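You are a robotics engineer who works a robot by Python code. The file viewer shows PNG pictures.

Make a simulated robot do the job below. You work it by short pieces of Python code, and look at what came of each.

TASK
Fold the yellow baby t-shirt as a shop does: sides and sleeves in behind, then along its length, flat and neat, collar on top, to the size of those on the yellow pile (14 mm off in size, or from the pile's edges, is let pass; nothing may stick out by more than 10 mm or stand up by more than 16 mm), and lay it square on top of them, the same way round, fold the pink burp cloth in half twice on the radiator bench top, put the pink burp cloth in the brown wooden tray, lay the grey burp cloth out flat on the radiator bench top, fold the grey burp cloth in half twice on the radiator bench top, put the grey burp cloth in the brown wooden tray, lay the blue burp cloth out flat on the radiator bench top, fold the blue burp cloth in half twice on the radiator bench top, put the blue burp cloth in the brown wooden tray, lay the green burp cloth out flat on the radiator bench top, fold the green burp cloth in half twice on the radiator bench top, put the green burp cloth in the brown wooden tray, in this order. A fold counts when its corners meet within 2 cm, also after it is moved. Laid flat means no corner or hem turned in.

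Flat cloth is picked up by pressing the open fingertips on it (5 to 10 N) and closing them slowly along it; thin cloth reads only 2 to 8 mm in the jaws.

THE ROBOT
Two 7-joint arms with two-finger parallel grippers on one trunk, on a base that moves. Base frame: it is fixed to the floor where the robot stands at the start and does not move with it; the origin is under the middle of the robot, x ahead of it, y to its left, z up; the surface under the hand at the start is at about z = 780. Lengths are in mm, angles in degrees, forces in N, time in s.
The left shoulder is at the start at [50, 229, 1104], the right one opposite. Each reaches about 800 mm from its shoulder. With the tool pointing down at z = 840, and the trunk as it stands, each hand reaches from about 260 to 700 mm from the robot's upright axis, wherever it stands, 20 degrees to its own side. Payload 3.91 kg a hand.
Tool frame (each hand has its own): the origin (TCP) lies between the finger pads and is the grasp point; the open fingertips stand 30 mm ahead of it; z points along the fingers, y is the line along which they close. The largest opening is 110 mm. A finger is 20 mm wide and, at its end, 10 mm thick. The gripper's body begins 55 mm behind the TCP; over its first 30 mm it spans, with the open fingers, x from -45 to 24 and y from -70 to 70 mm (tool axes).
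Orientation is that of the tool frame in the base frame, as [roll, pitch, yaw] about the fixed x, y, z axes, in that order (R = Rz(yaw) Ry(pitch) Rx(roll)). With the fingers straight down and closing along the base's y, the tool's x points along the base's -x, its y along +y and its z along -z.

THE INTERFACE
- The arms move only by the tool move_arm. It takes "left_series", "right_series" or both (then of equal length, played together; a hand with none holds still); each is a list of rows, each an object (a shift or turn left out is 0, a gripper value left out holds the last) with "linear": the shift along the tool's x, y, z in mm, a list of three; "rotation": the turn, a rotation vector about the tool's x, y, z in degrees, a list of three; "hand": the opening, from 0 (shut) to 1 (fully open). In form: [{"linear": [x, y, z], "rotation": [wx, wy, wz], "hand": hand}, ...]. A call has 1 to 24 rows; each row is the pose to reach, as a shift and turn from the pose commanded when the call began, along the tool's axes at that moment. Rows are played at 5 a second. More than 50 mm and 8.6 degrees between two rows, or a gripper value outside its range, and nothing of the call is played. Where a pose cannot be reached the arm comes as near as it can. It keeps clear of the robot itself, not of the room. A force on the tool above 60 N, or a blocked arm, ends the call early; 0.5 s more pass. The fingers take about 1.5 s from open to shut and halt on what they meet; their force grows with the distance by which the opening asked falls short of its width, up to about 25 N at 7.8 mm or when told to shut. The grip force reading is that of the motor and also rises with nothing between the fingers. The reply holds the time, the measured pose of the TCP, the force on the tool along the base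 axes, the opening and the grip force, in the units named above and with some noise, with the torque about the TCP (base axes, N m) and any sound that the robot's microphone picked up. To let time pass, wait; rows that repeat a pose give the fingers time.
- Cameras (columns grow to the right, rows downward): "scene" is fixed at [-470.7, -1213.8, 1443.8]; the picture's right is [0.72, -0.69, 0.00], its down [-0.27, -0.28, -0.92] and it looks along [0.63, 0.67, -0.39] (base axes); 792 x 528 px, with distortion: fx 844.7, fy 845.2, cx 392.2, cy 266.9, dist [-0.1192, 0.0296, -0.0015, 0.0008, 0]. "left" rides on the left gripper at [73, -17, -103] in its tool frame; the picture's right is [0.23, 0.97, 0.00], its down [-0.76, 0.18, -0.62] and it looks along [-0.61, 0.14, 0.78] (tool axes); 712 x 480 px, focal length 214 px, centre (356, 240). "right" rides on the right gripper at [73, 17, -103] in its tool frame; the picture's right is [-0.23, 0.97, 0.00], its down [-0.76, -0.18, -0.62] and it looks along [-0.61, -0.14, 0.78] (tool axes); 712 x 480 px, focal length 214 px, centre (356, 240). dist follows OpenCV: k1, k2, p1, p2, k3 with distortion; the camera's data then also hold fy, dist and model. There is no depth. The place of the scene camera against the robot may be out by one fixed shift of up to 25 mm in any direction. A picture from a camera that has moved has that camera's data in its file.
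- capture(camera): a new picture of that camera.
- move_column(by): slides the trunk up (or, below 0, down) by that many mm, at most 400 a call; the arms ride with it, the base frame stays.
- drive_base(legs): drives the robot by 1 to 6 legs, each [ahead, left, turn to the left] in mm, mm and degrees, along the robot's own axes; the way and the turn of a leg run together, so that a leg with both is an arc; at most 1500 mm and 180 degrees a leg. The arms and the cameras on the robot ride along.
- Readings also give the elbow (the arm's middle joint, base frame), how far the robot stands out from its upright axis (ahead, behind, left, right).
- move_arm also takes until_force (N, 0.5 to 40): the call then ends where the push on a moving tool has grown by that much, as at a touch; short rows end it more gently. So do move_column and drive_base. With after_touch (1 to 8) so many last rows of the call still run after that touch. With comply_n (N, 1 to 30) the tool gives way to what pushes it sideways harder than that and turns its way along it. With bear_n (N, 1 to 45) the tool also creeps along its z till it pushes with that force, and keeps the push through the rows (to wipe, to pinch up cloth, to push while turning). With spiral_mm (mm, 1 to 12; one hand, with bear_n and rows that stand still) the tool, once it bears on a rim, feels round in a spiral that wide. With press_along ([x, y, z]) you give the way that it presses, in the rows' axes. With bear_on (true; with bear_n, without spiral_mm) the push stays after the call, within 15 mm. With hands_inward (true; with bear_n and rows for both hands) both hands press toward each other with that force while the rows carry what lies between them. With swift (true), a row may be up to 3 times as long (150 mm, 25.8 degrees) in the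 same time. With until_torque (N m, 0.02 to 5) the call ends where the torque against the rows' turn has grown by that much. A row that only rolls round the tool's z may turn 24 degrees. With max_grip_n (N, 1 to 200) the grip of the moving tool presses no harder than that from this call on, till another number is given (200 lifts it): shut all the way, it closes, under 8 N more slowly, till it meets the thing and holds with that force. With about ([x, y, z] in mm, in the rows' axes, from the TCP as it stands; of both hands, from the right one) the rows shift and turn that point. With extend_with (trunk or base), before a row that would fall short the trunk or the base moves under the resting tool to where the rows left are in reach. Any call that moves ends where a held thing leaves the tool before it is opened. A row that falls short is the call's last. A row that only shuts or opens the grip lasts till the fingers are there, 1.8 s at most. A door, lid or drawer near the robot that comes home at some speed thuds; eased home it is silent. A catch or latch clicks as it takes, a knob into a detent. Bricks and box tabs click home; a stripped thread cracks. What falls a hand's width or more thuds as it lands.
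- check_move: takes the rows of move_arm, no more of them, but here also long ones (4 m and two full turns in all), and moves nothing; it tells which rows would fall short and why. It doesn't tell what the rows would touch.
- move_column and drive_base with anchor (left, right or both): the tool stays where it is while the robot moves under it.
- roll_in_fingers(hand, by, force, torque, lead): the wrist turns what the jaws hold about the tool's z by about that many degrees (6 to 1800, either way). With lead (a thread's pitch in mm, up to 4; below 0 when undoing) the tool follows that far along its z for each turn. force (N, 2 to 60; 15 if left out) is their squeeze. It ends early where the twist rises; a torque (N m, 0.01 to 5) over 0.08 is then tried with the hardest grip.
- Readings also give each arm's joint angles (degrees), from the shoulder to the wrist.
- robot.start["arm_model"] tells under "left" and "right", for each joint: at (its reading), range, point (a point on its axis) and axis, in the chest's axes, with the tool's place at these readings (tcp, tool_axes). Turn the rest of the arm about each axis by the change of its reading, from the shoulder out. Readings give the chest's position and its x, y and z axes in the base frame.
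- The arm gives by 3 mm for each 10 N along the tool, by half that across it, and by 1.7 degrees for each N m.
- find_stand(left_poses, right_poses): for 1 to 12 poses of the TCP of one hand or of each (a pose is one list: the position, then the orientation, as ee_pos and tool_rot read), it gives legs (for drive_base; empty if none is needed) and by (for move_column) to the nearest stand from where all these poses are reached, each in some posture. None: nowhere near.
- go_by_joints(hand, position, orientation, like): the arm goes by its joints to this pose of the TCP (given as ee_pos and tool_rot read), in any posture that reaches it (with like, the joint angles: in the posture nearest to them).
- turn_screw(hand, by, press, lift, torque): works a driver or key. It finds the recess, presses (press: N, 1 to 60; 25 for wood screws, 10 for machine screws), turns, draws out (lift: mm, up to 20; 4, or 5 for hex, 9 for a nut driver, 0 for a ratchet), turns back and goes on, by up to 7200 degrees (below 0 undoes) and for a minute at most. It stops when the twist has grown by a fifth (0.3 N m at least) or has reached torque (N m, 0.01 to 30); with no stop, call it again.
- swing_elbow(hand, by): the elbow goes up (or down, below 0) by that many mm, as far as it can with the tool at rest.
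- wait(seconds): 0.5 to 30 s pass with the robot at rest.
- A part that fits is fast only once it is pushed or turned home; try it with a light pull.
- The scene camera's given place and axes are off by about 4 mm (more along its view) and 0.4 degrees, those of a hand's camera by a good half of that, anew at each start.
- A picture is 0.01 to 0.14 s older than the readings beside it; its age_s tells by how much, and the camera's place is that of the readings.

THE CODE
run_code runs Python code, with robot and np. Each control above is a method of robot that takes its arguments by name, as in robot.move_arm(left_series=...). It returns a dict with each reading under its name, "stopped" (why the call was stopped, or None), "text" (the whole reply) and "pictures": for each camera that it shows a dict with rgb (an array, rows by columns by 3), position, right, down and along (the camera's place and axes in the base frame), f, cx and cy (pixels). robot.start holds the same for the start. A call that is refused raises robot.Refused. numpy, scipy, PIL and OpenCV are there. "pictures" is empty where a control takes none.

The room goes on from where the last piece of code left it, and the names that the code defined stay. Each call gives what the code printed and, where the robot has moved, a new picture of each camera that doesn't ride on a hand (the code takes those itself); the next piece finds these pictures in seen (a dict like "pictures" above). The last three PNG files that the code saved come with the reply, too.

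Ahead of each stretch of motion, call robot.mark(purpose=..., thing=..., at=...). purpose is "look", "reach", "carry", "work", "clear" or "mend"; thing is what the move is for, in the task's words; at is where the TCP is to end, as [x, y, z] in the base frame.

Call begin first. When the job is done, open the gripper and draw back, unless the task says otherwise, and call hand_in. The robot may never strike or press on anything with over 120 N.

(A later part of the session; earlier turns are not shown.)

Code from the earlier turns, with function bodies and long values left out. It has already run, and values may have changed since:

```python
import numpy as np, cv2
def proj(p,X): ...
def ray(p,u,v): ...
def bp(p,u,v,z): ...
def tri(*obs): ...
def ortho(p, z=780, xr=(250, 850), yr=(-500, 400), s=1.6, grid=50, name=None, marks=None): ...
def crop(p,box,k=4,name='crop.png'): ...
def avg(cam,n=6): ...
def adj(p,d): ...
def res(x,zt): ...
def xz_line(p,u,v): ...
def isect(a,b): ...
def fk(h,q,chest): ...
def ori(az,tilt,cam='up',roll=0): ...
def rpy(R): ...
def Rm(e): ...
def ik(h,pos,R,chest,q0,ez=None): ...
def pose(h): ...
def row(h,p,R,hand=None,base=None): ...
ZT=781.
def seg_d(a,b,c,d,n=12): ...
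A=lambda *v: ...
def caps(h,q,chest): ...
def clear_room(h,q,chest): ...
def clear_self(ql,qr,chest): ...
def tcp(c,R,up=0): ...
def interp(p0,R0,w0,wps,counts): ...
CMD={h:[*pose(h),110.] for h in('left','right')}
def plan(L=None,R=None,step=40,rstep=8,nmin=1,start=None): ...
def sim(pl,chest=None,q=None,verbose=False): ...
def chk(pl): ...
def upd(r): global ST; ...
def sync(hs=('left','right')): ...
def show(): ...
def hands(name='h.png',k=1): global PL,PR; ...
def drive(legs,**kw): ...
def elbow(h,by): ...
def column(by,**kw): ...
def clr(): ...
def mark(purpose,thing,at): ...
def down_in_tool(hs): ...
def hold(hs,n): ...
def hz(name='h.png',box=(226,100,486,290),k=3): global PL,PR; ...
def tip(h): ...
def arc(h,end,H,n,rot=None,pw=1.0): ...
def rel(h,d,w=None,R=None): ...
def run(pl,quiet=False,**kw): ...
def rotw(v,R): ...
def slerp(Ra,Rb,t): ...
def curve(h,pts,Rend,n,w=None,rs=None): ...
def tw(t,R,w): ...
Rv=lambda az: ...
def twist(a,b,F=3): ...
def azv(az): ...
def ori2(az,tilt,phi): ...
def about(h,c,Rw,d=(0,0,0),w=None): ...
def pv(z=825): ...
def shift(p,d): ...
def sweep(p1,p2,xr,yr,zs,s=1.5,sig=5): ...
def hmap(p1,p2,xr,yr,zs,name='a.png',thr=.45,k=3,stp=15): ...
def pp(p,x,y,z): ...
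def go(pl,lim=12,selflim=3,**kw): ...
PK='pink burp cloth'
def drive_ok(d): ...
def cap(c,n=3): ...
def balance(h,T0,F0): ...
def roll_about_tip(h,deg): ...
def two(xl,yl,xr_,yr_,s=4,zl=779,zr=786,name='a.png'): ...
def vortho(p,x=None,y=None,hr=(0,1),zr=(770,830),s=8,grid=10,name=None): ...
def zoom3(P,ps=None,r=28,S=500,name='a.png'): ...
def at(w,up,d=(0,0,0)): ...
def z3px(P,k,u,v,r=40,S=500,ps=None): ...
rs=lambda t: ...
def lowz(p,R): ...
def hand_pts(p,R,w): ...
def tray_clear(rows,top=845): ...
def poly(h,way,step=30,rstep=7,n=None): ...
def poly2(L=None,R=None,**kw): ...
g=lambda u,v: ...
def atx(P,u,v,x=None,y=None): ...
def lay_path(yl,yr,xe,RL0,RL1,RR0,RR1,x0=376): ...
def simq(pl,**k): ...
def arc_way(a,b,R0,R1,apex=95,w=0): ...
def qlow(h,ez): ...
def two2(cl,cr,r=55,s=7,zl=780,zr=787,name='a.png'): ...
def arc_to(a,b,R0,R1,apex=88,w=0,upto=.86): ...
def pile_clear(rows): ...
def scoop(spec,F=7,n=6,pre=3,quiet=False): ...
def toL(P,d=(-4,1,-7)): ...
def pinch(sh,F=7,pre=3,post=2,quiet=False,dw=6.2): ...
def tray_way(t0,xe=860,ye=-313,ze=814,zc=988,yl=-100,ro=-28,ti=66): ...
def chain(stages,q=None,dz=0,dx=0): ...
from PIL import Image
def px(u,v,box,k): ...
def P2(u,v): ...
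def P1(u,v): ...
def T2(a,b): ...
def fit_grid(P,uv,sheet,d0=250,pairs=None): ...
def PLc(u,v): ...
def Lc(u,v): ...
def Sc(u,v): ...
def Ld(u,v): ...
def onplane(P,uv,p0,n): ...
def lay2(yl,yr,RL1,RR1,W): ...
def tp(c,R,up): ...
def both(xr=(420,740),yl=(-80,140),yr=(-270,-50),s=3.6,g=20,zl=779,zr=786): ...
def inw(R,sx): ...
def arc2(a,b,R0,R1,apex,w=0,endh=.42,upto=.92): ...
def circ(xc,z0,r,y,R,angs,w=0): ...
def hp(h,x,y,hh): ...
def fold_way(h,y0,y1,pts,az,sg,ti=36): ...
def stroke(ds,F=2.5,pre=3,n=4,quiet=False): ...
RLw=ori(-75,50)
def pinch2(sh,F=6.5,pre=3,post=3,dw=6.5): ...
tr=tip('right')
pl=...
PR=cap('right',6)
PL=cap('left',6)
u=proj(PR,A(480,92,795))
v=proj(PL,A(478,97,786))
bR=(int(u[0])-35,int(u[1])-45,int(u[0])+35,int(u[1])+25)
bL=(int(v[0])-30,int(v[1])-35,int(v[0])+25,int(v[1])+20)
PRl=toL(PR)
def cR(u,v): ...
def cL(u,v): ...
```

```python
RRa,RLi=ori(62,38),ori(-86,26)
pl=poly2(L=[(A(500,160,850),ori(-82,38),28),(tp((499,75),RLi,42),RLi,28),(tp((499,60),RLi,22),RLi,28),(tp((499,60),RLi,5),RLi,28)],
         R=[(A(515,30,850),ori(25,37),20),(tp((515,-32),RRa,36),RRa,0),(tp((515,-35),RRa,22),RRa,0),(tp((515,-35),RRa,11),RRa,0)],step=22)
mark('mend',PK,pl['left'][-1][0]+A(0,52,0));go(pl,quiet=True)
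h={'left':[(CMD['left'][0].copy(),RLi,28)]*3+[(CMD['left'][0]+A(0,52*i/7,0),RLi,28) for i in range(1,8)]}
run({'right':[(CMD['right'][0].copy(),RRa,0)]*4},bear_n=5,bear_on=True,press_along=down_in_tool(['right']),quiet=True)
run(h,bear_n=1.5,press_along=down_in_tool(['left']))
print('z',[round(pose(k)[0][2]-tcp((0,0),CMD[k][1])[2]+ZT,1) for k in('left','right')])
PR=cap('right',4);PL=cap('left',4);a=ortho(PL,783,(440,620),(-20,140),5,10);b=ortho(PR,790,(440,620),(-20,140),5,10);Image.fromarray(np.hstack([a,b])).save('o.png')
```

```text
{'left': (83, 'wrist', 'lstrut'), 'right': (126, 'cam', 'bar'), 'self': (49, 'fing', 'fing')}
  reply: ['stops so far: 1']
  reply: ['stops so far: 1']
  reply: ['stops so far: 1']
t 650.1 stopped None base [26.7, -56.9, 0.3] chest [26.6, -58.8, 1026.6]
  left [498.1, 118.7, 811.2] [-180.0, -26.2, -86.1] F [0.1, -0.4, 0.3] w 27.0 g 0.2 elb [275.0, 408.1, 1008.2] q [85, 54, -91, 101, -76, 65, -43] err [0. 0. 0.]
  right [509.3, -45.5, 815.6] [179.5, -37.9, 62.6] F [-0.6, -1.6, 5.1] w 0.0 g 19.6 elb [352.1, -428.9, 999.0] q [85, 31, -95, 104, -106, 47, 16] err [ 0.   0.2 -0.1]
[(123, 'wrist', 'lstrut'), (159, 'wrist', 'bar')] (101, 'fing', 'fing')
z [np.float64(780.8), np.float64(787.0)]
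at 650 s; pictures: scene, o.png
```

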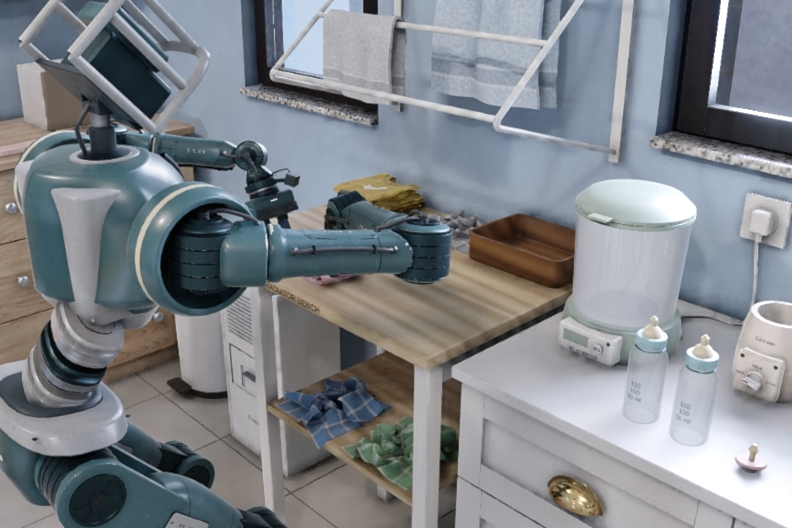

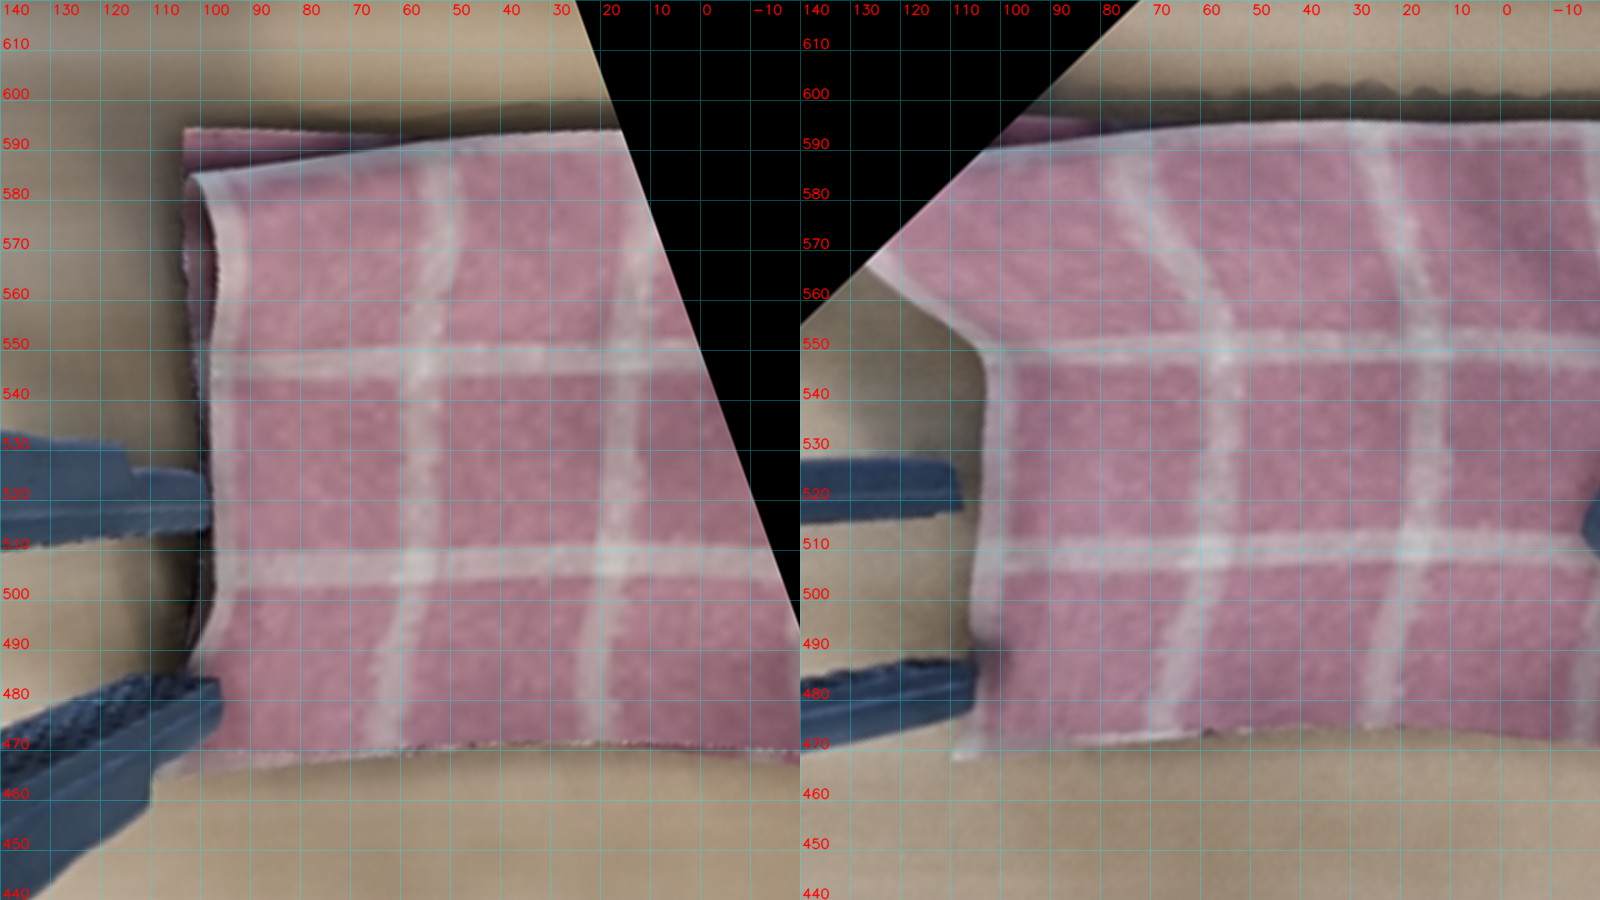

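```python
Rg=ori2(3,42,-4.5);tl,tr=tip('left'),tip('right')
pl=poly2(L=[(tl+A(0,6,20),RLi,28),(A(497,190,845),ori(-80,42),28),(A(497,250,848),RLw,28)],R=[(tr+A(0,0,20),RRa,6),(A(520,20,835),ori(30,40),22),(tp((524,88),Rg,40),Rg,38)],step=24)
mark('reach',PK,pl['right'][-1][0]);go(pl,quiet=True)
PR=cap('right',6);PL=cap('left',6);ortho(PR,790,(440,620),(-90,150),6,10,'o.png')
v=proj(PL,A(478,100,786));bL=(int(v[0])-70,int(v[1])-45,int(v[0])+25,int(v[1])+20);crop(PL,bL,12,'c2.png')
```

```text
{'left': (97, 'wrist', 'lstrut'), 'right': (140, 'cam', 'bar'), 'self': (78, 'fing', 'body')}
  reply: ['stops so far: 1']
at 653 s; pictures: scene, o.png, c2.png
```

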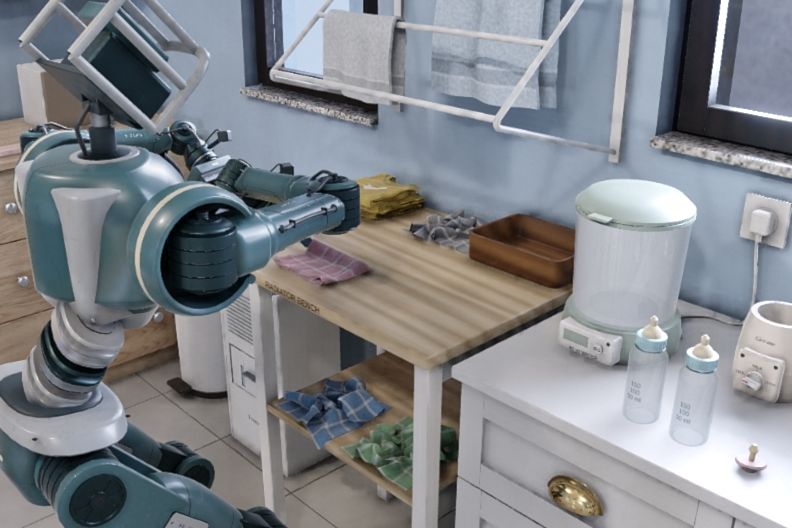

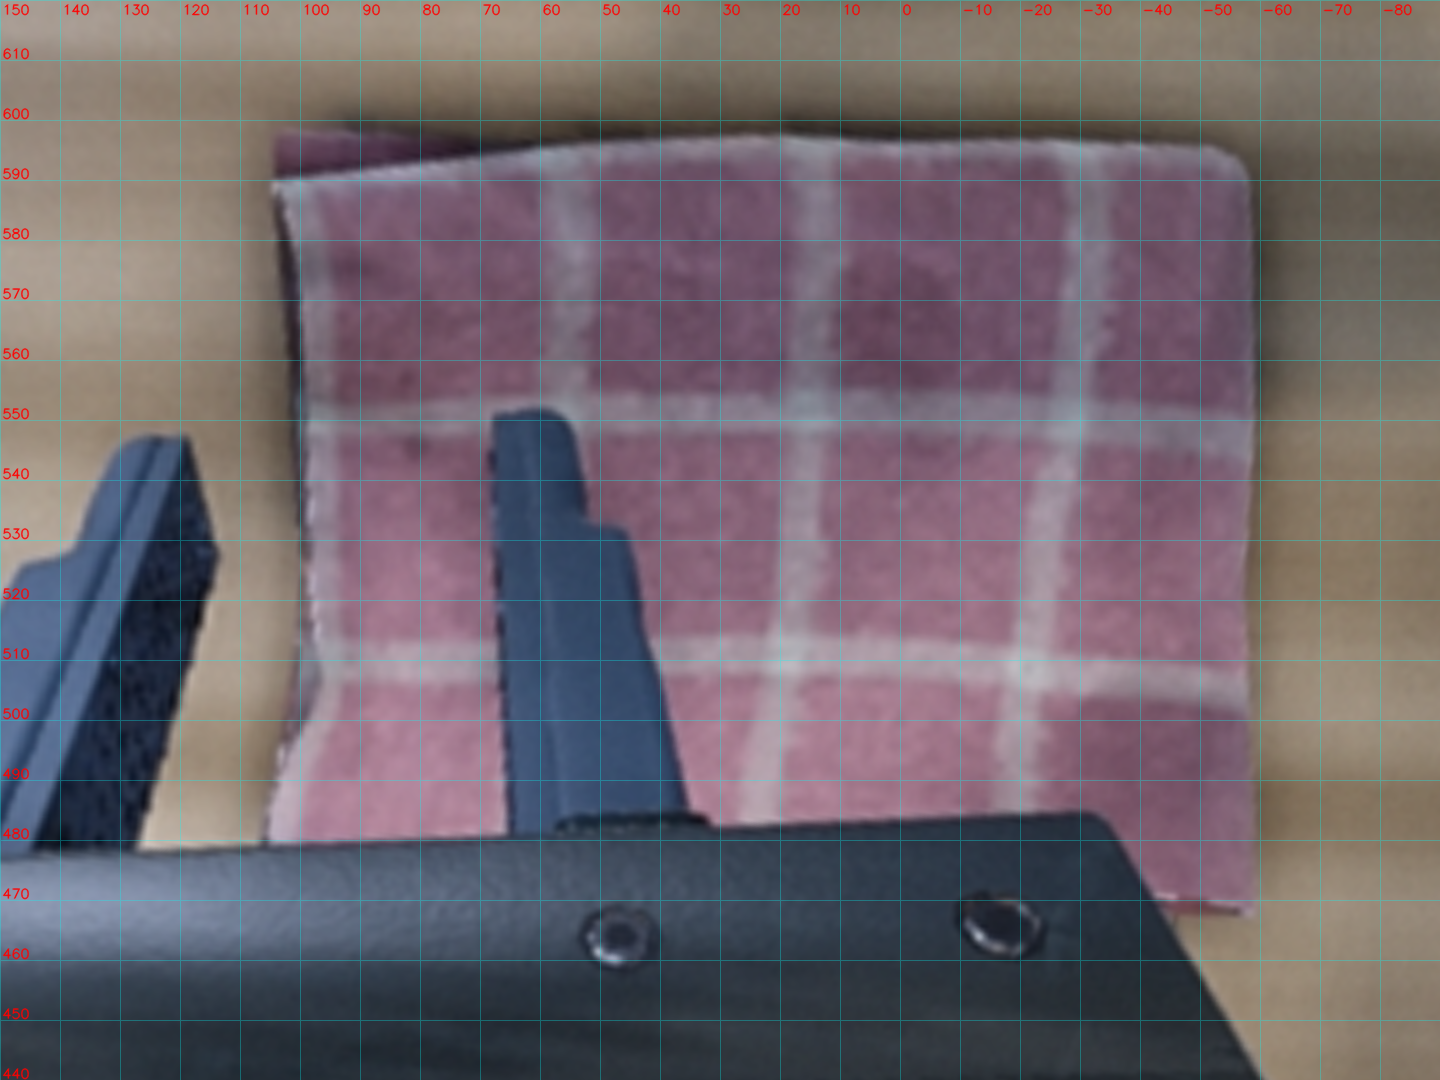

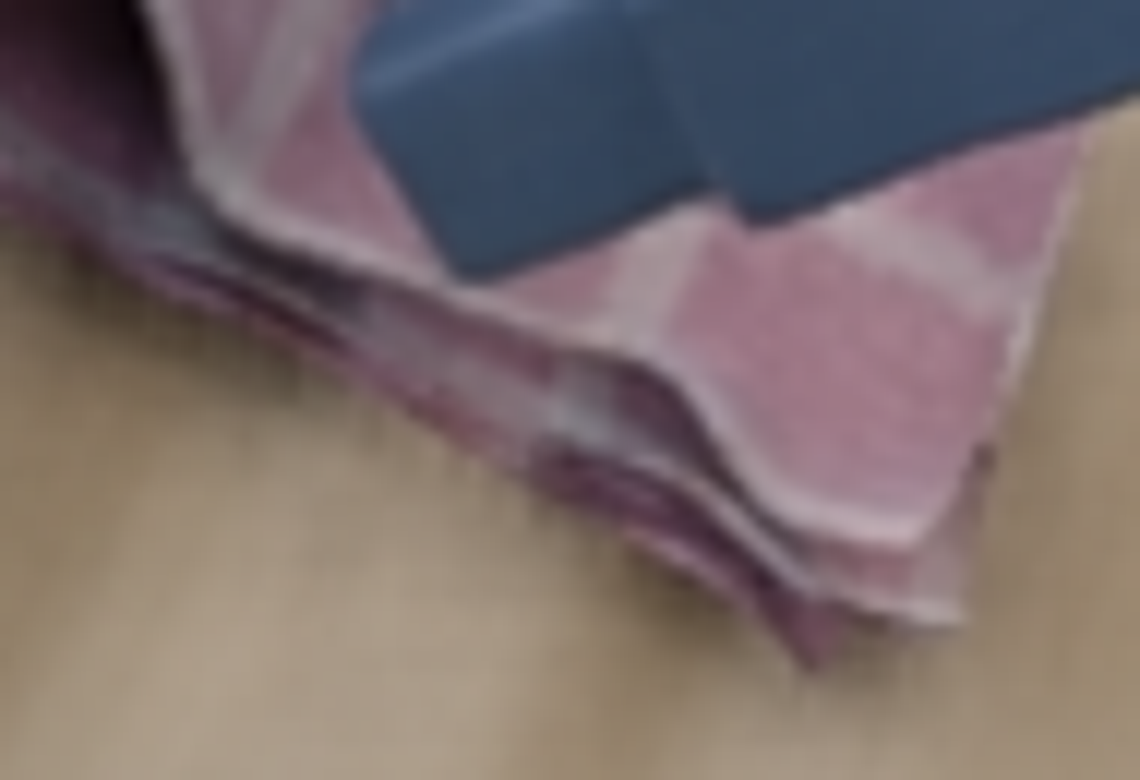

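```python
cr=(523,88)
pl=poly2(R=[(tp(cr,Rg,11),Rg,35)],step=15);mark('reach',PK,pl['right'][-1][0]);go(pl,quiet=True)
PR=cap('right',3);a=ortho(PR,788,(480,560),(50,130),8,10)
pinch2({'right':A(0,-15,0)},F=7)
PR=cap('right',3);PL=cap('left',4);b=np.array(Image.fromarray(PR['rgb']).crop((280,150,420,290)).resize((640,640),Image.BICUBIC));Image.fromarray(np.hstack([a,b])).save('o.png');crop(PL,(310,30,470,150),7,'c2.png')
```

```text
{'right': (167, 'cam', 'bar'), 'self': (72, 'fing', 'body')}
  reply: ['stops so far: 1']
  reply: ['stops so far: 1']
right contact z 787.0 w 
t 655.9 stopped None base [26.8, -56.9, 0.3] chest [26.6, -58.8, 1026.4]
  left [490.6, 271.5, 867.4] [-179.7, -49.8, -74.9] F [0.3, -0.4, -0.1] w 27.0 g 0.1 elb [157.9, 469.8, 1009.0] q [76, 78, -80, 93, -46, 65, -72] err [-0.5 -0.7  0.1]
  right [508.5, 75.2, 814.5] [174.1, -42.1, 7.3] F [0.2, 0.8, 6.4] w 3.5 g 24.8 elb [378.9, -220.0, 992.1] q [84, -9, -97, 84, -138, 88, 92] err [0. 0. 0.]
at 656 s; pictures: scene, o.png, c2.png
```

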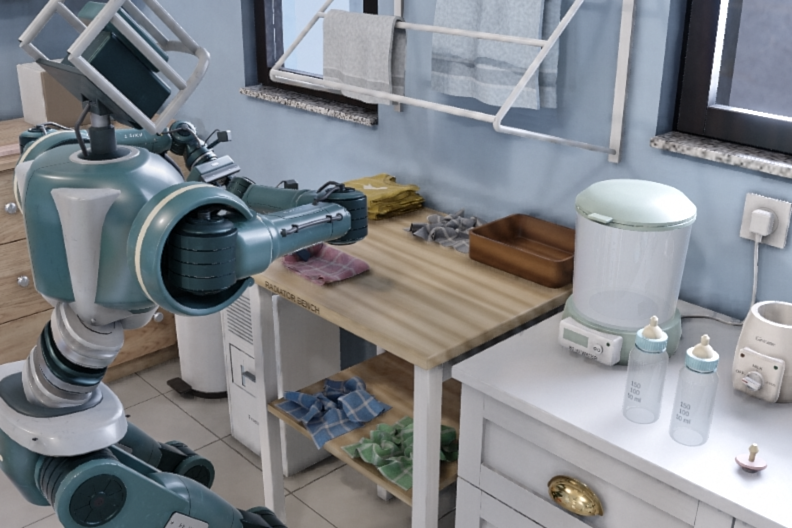

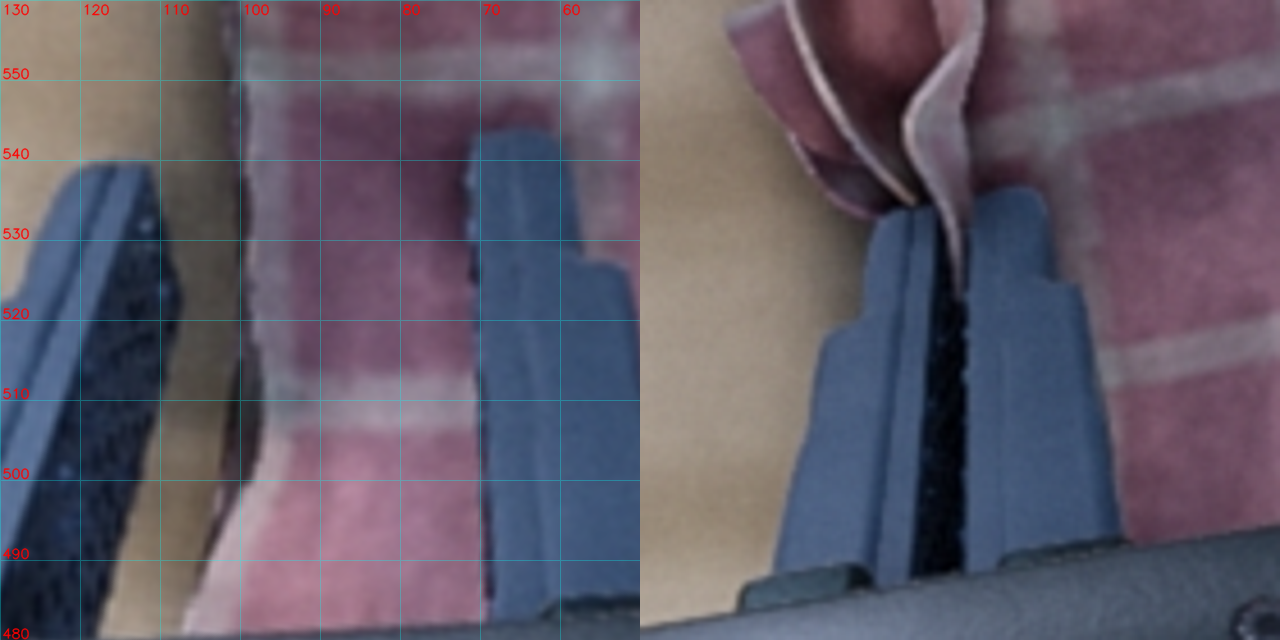

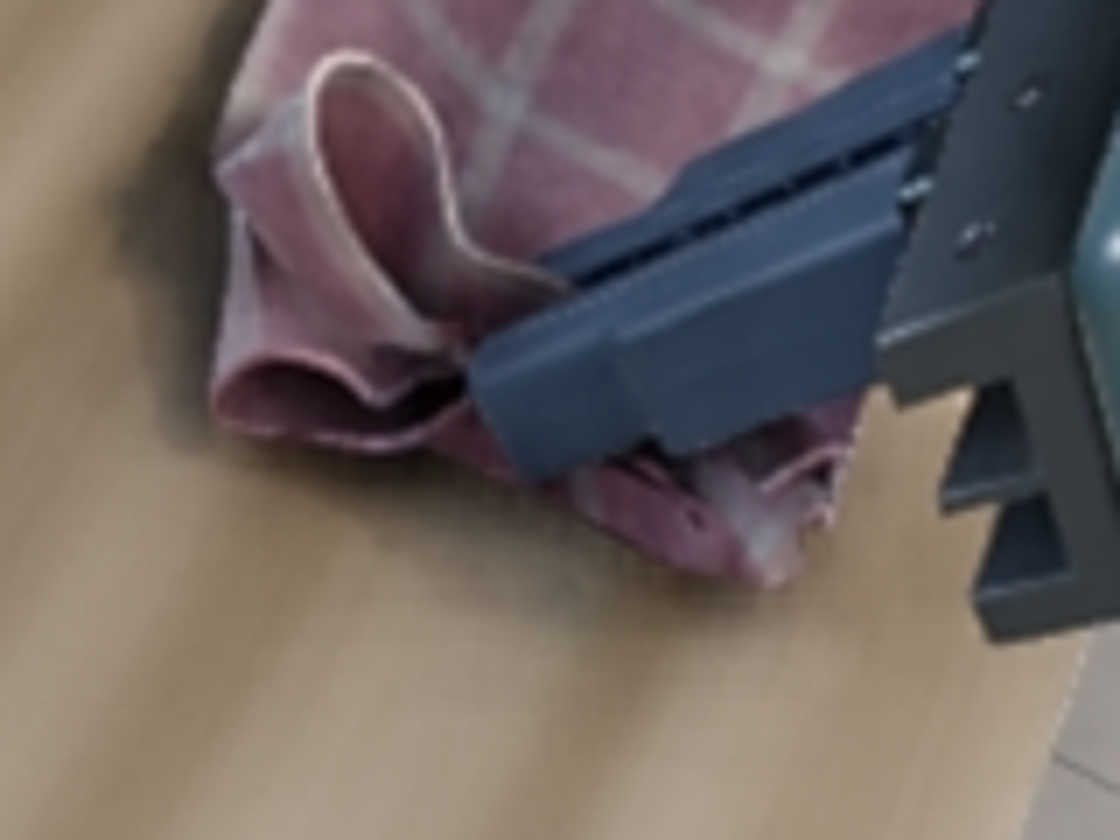

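```python
t0=tip('right')
pl=poly2(R=[(t0+A(0,-3,20),ori2(3,42,-3),0),(t0+A(0,-14,42),ori2(3,42,0),0)],step=14);mark('carry',PK,pl['right'][-1][0]);go(pl)
PL=cap('left',5);crop(PL,(310,0,490,130),7,'c2.png')
```

```text
{'right': (146, 'cam', 'bar'), 'self': (88, 'fing', 'body')}
  reply: ['stops so far: 1']
t 657.7 stopped None base [26.7, -56.9, 0.3] chest [26.9, -58.7, 1026.4]
  left [490.9, 271.5, 867.2] [-179.8, -49.8, -74.8] F [0.2, -0.4, -0.3] w 27.0 g 0.0 elb [157.9, 469.8, 1009.0] q [76, 78, -80, 93, -46, 65, -72] err [-0.2 -0.7 -0.1]
  right [508.8, 58.9, 853.0] [179.6, -41.8, 3.3] F [0.3, -0.7, 0.1] w 3.5 g 24.7 elb [385.0, -247.1, 1007.9] q [87, -4, -92, 90, -135, 89, 92] err [0. 0. 0.]
[(140, 'cam', 'lstrut'), (149, 'cam', 'bar')] (111, 'fing', 'body')
at 658 s; pictures: scene, c2.png
```

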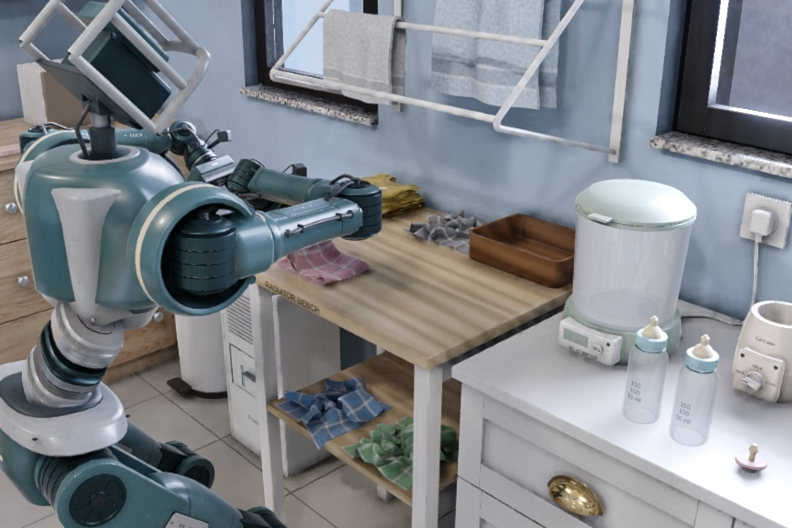

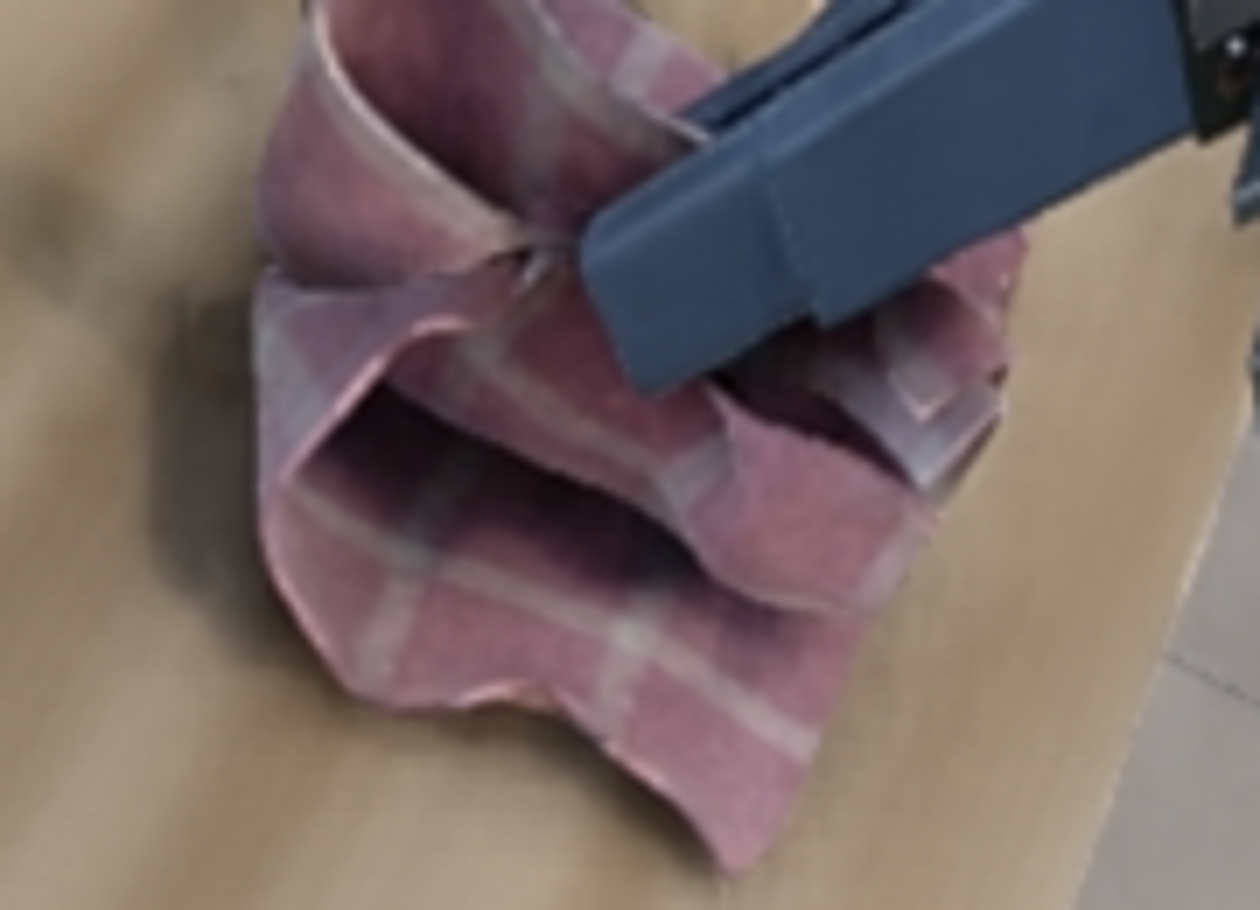

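```python
Rb=ori2(6,42,-12)
pl=poly2(R=[(t0+A(0,-2,22),ori2(4,42,-5),0),(t0+A(0,3,7),Rb,0)],step=14);mark('mend',PK,pl['right'][-1][0]);go(pl,quiet=True)
tr=tip('right')
run({'right':[(CMD['right'][0]+A(0,dy,dz),Rb,w) for w,dy,dz in((14,4,0),(22,8,0),(24,10,0))]},quiet=True)
pl=poly2(R=[(tr+A(0,26,2),ori2(10,42,-7),24),(tr+A(0,44,4),ori2(14,42,-3),24),(tr+A(0,44,32),ori2(12,42,0),28),(tr+A(-8,-10,55),ori2(4,42,2),36)],step=16);go(pl)
PR=cap('right',5);PL=cap('left',6);ortho(PR,790,(440,620),(-90,150),6,10,'o.png');crop(PL,(310,30,470,150),7,'c2.png')
```

```text
{'right': (157, 'cam', 'bar'), 'self': (78, 'fing', 'body')}
  reply: ['stops so far: 1']
  reply: ['stops so far: 1']
{'right': (133, 'cam', 'bar'), 'self': (62, 'fing', 'body')}
  reply: ['stops so far: 1']
t 661.6 stopped None base [26.7, -56.9, 0.3] chest [26.9, -58.9, 1026.4]
  left [490.9, 271.4, 867.2] [-179.8, -49.8, -74.8] F [0.2, -0.4, 0.0] w 27.0 g 0.0 elb [157.9, 469.8, 1009.0] q [76, 78, -80, 93, -46, 65, -72] err [-0.2 -0.8 -0.1]
  right [501.8, 64.9, 876.7] [-177.0, -41.8, 2.0] F [0.3, -0.7, 0.0] w 34.2 g 0.0 elb [386.2, -250.0, 1015.0] q [88, -3, -90, 92, -134, 90, 92] err [ 1.  -0.6  0.1]
[(140, 'cam', 'lstrut'), (133, 'cam', 'bar')] (121, 'fing', 'body')
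at 662 s; pictures: scene, o.png, c2.png
```

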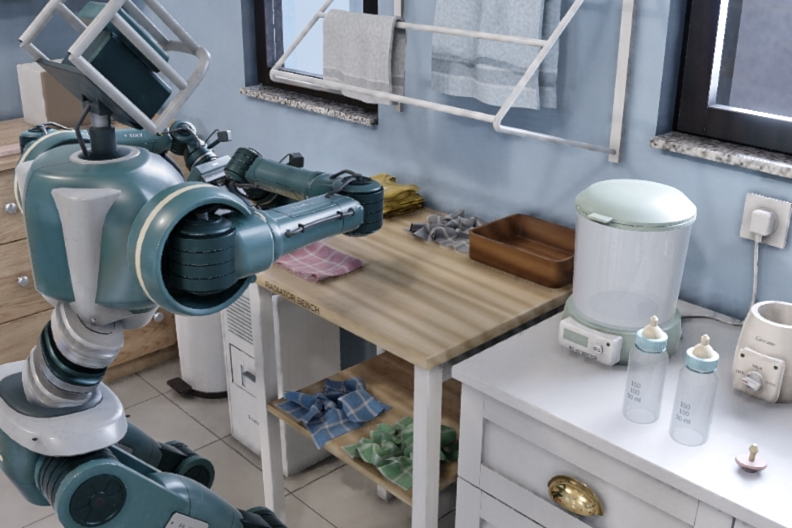

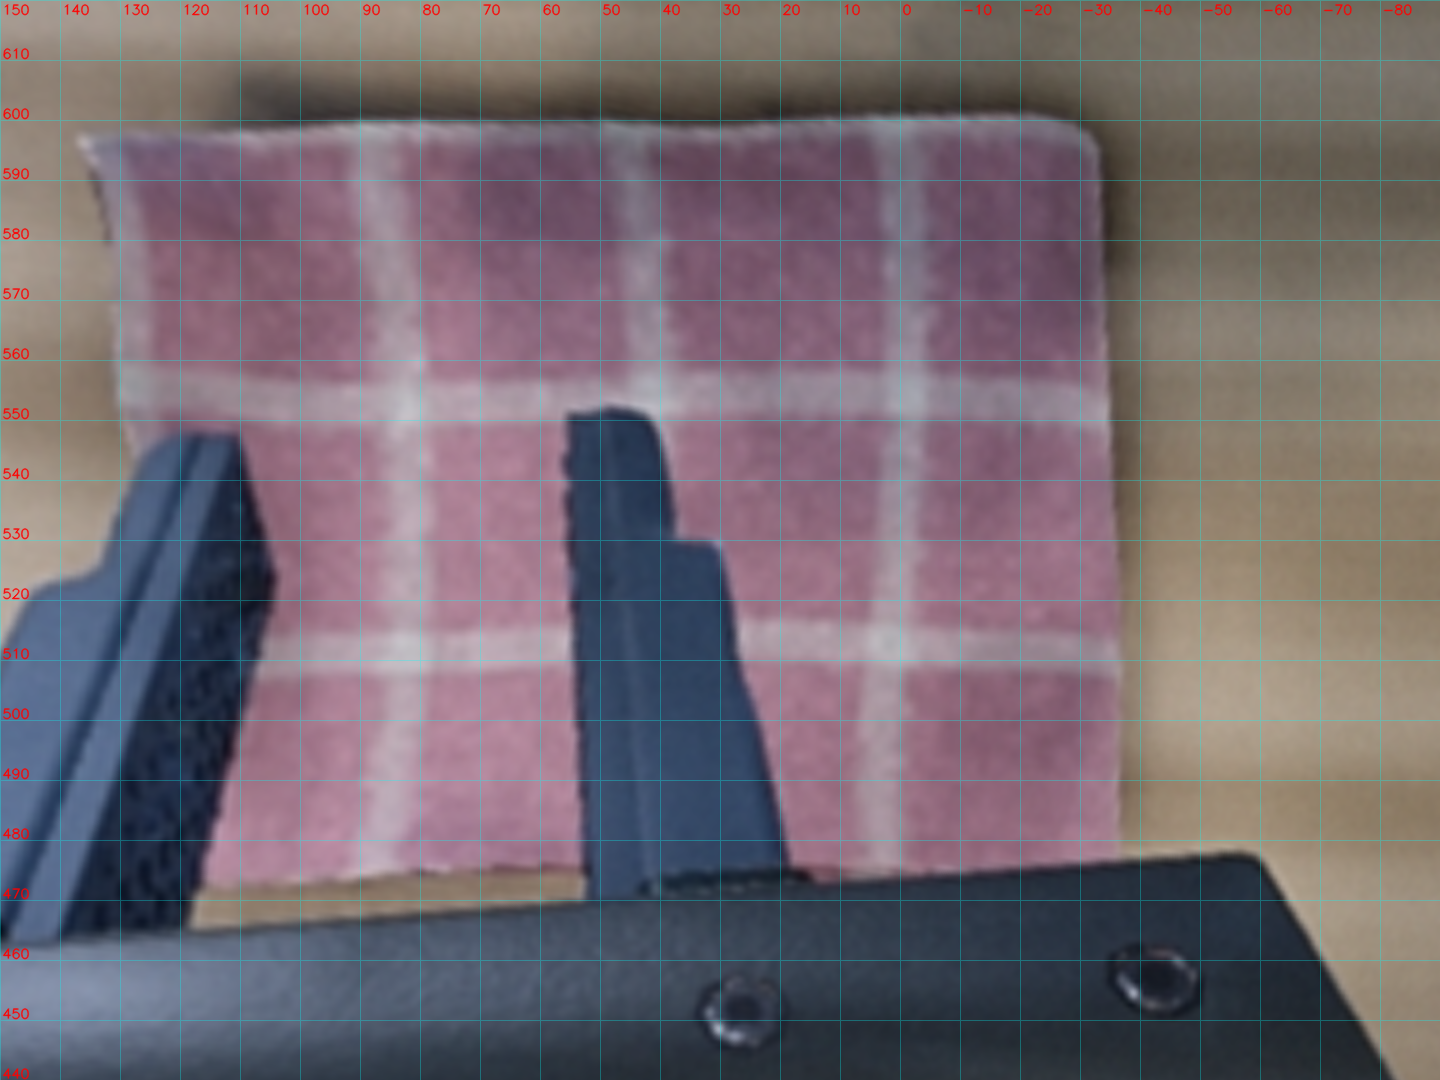

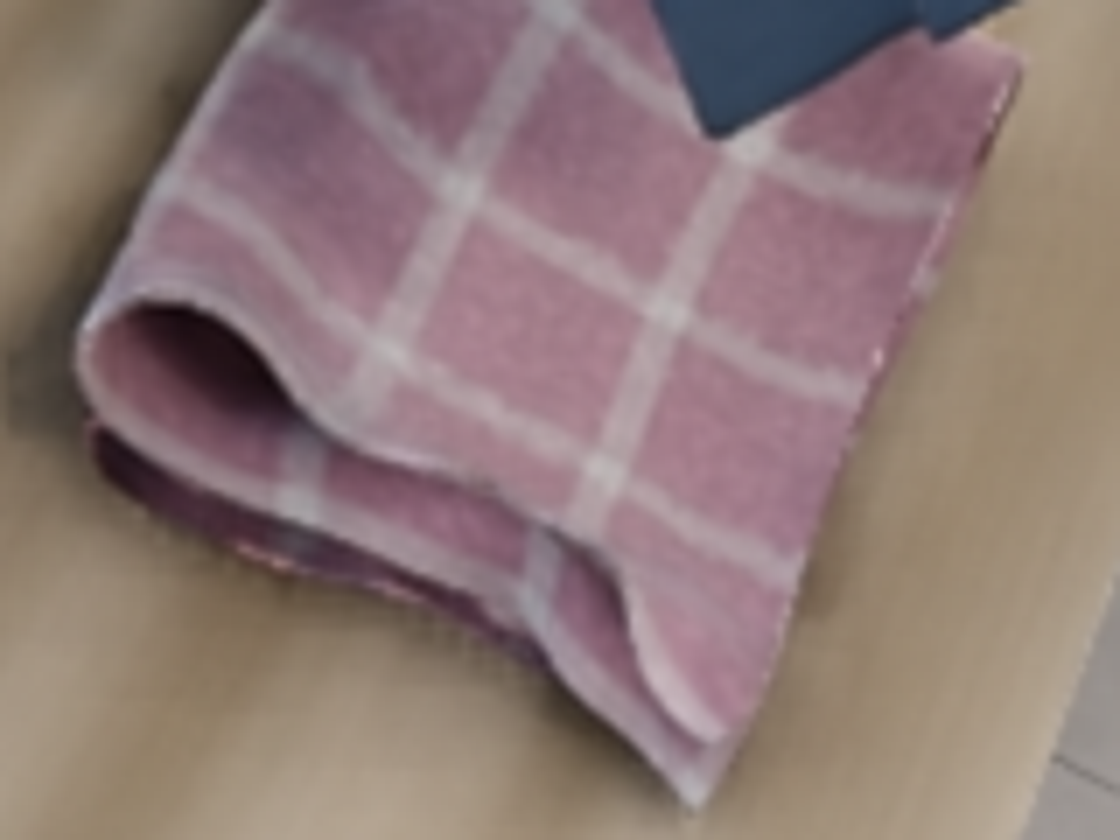

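```python
def cL(u,v): return (310+u/7,30+v/7)
for nm,uv,zs in[('bottom edge',(270,565),(779,782)),('bottom edge',(410,598),(779,782)),('2nd edge',(520,660),(780,783)),('low tube',(92,440),(785,790)),('third corner',(697,810),(781,785,789)),('top corner',(715,742),(788,793,798)),('third edge',(520,620),(784,788))]:
    print(nm,[bp(PL,*cL(*uv),z).round().tolist() for z in zs])
Rg=ori2(2,44,6)
pl=poly2(R=[(tp((524,-21),Rg,36),Rg,38)],step=24);mark('reach',PK,pl['right'][-1][0]);go(pl,quiet=True)
PR=cap('right',6);PS=cap('scene',8);ortho(PR,789,(440,620),(-70,170),6,10,'o.png');u=proj(PS,A(480,110,785));print(u);bS=(int(u[0])-22,int(u[1])-25,int(u[0])+48,int(u[1])+25);crop(PS,bS,16,'c.png')
```

```text
bottom edge [[549.0, 126.0, 779.0], [548.0, 128.0, 782.0]]
bottom edge [[527.0, 119.0, 779.0], [526.0, 122.0, 782.0]]
2nd edge [[506.0, 120.0, 780.0], [506.0, 123.0, 783.0]]
low tube [[581.0, 126.0, 785.0], [579.0, 130.0, 790.0]]
third corner [[470.0, 131.0, 781.0], [470.0, 134.0, 785.0], [471.0, 138.0, 789.0]]
top corner [[472.0, 124.0, 788.0], [473.0, 129.0, 793.0], [474.0, 133.0, 798.0]]
third edge [[509.0, 117.0, 784.0], [509.0, 121.0, 788.0]]
{'right': (141, 'cam', 'bar'), 'self': (136, 'fing', 'body')}
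  reply: ['stops so far: 1']
[277.75674297 259.5103167 ]
at 663 s; pictures: scene, o.png, c.png
```

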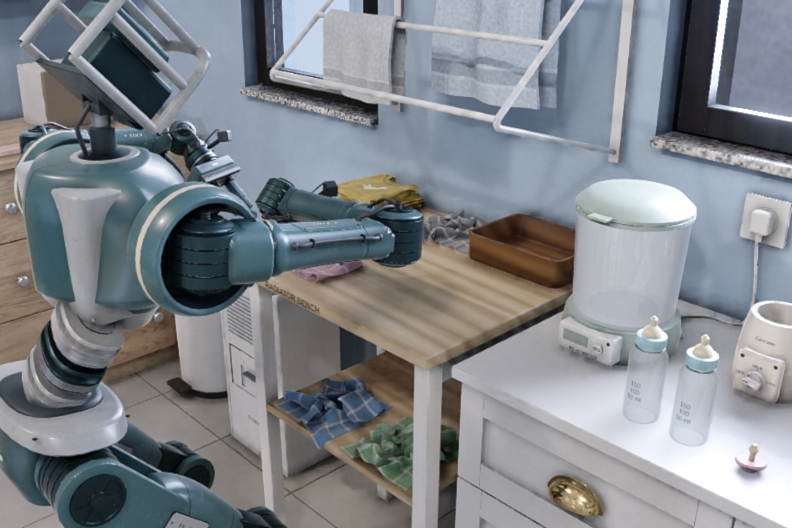

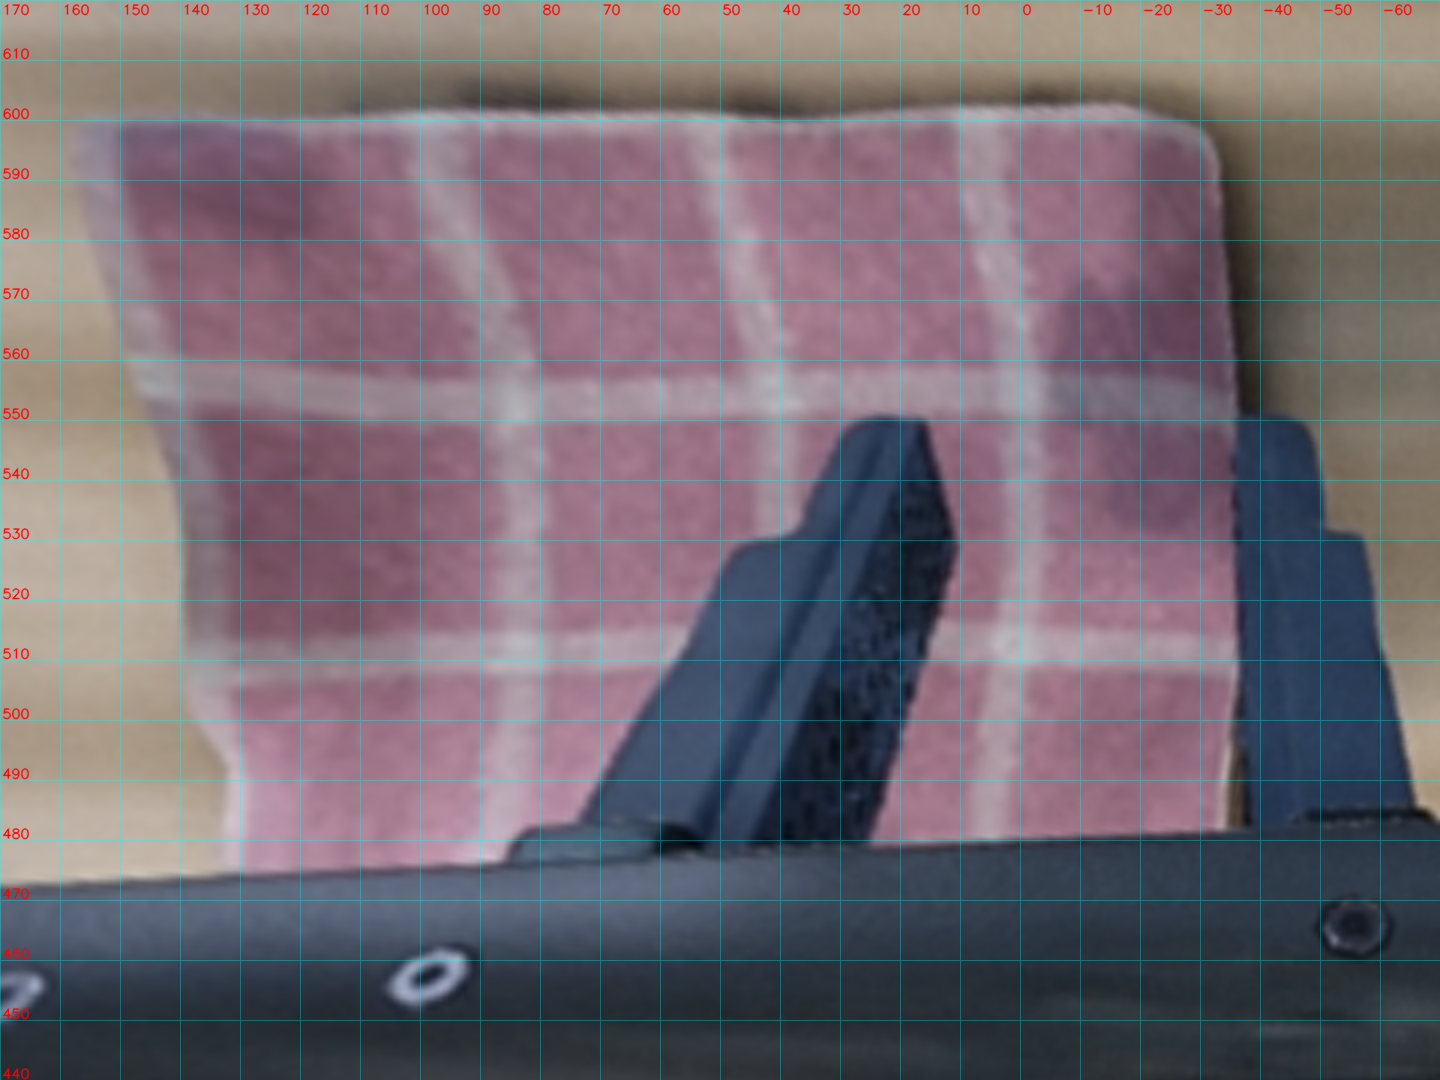

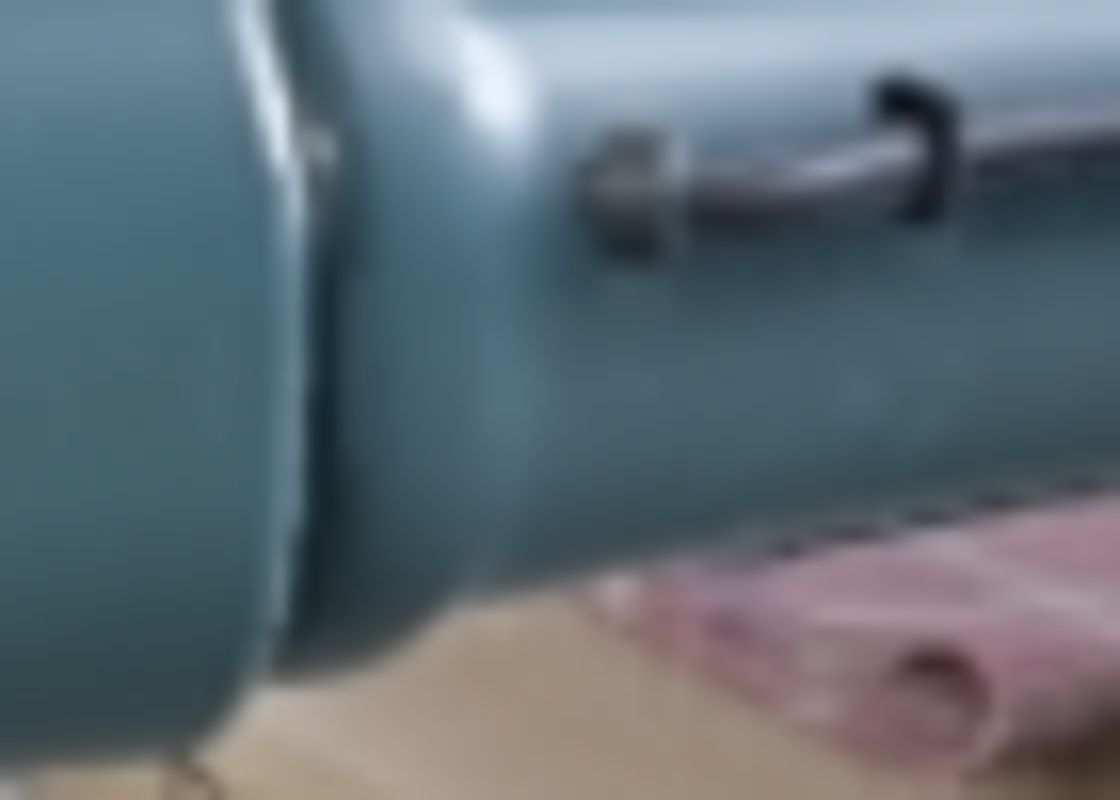

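```python
Rg=ori2(2,44,4.5);cr=(524,-23)
pl=poly2(R=[(tp(cr,Rg,11),Rg,38)],step=12);go(pl,quiet=True)
pinch2({'right':A(0,17,0)},F=6)
PR=cap('right',3);PL=cap('left',4);crop(PR,(200,90,440,290),5,'c.png');crop(PL,(310,10,490,150),6,'c2.png')
```

```text
{'right': (169, 'cam', 'bar'), 'self': (189, 'fing', 'body')}
  reply: ['stops so far: 1']
  reply: ['stops so far: 1']
right contact z 787.5 w 
t 667.0 stopped None base [26.7, -56.9, 0.3] chest [26.6, -58.9, 1026.0]
  left [490.7, 271.4, 867.5] [-179.7, -49.8, -74.9] F [0.2, -0.3, -0.2] w 27.0 g 0.0 elb [157.9, 469.8, 1009.0] q [76, 78, -80, 93, -46, 65, -72] err [-0.4 -0.8  0.2]
  right [510.0, -8.7, 814.5] [-173.4, -43.9, -2.8] F [0.2, -2.6, 6.0] w 8.5 g 20.7 elb [382.9, -323.1, 980.0] q [82, 10, -96, 104, -144, 85, 99] err [0. 0. 0.]
at 667 s; pictures: scene, c.png, c2.png
```

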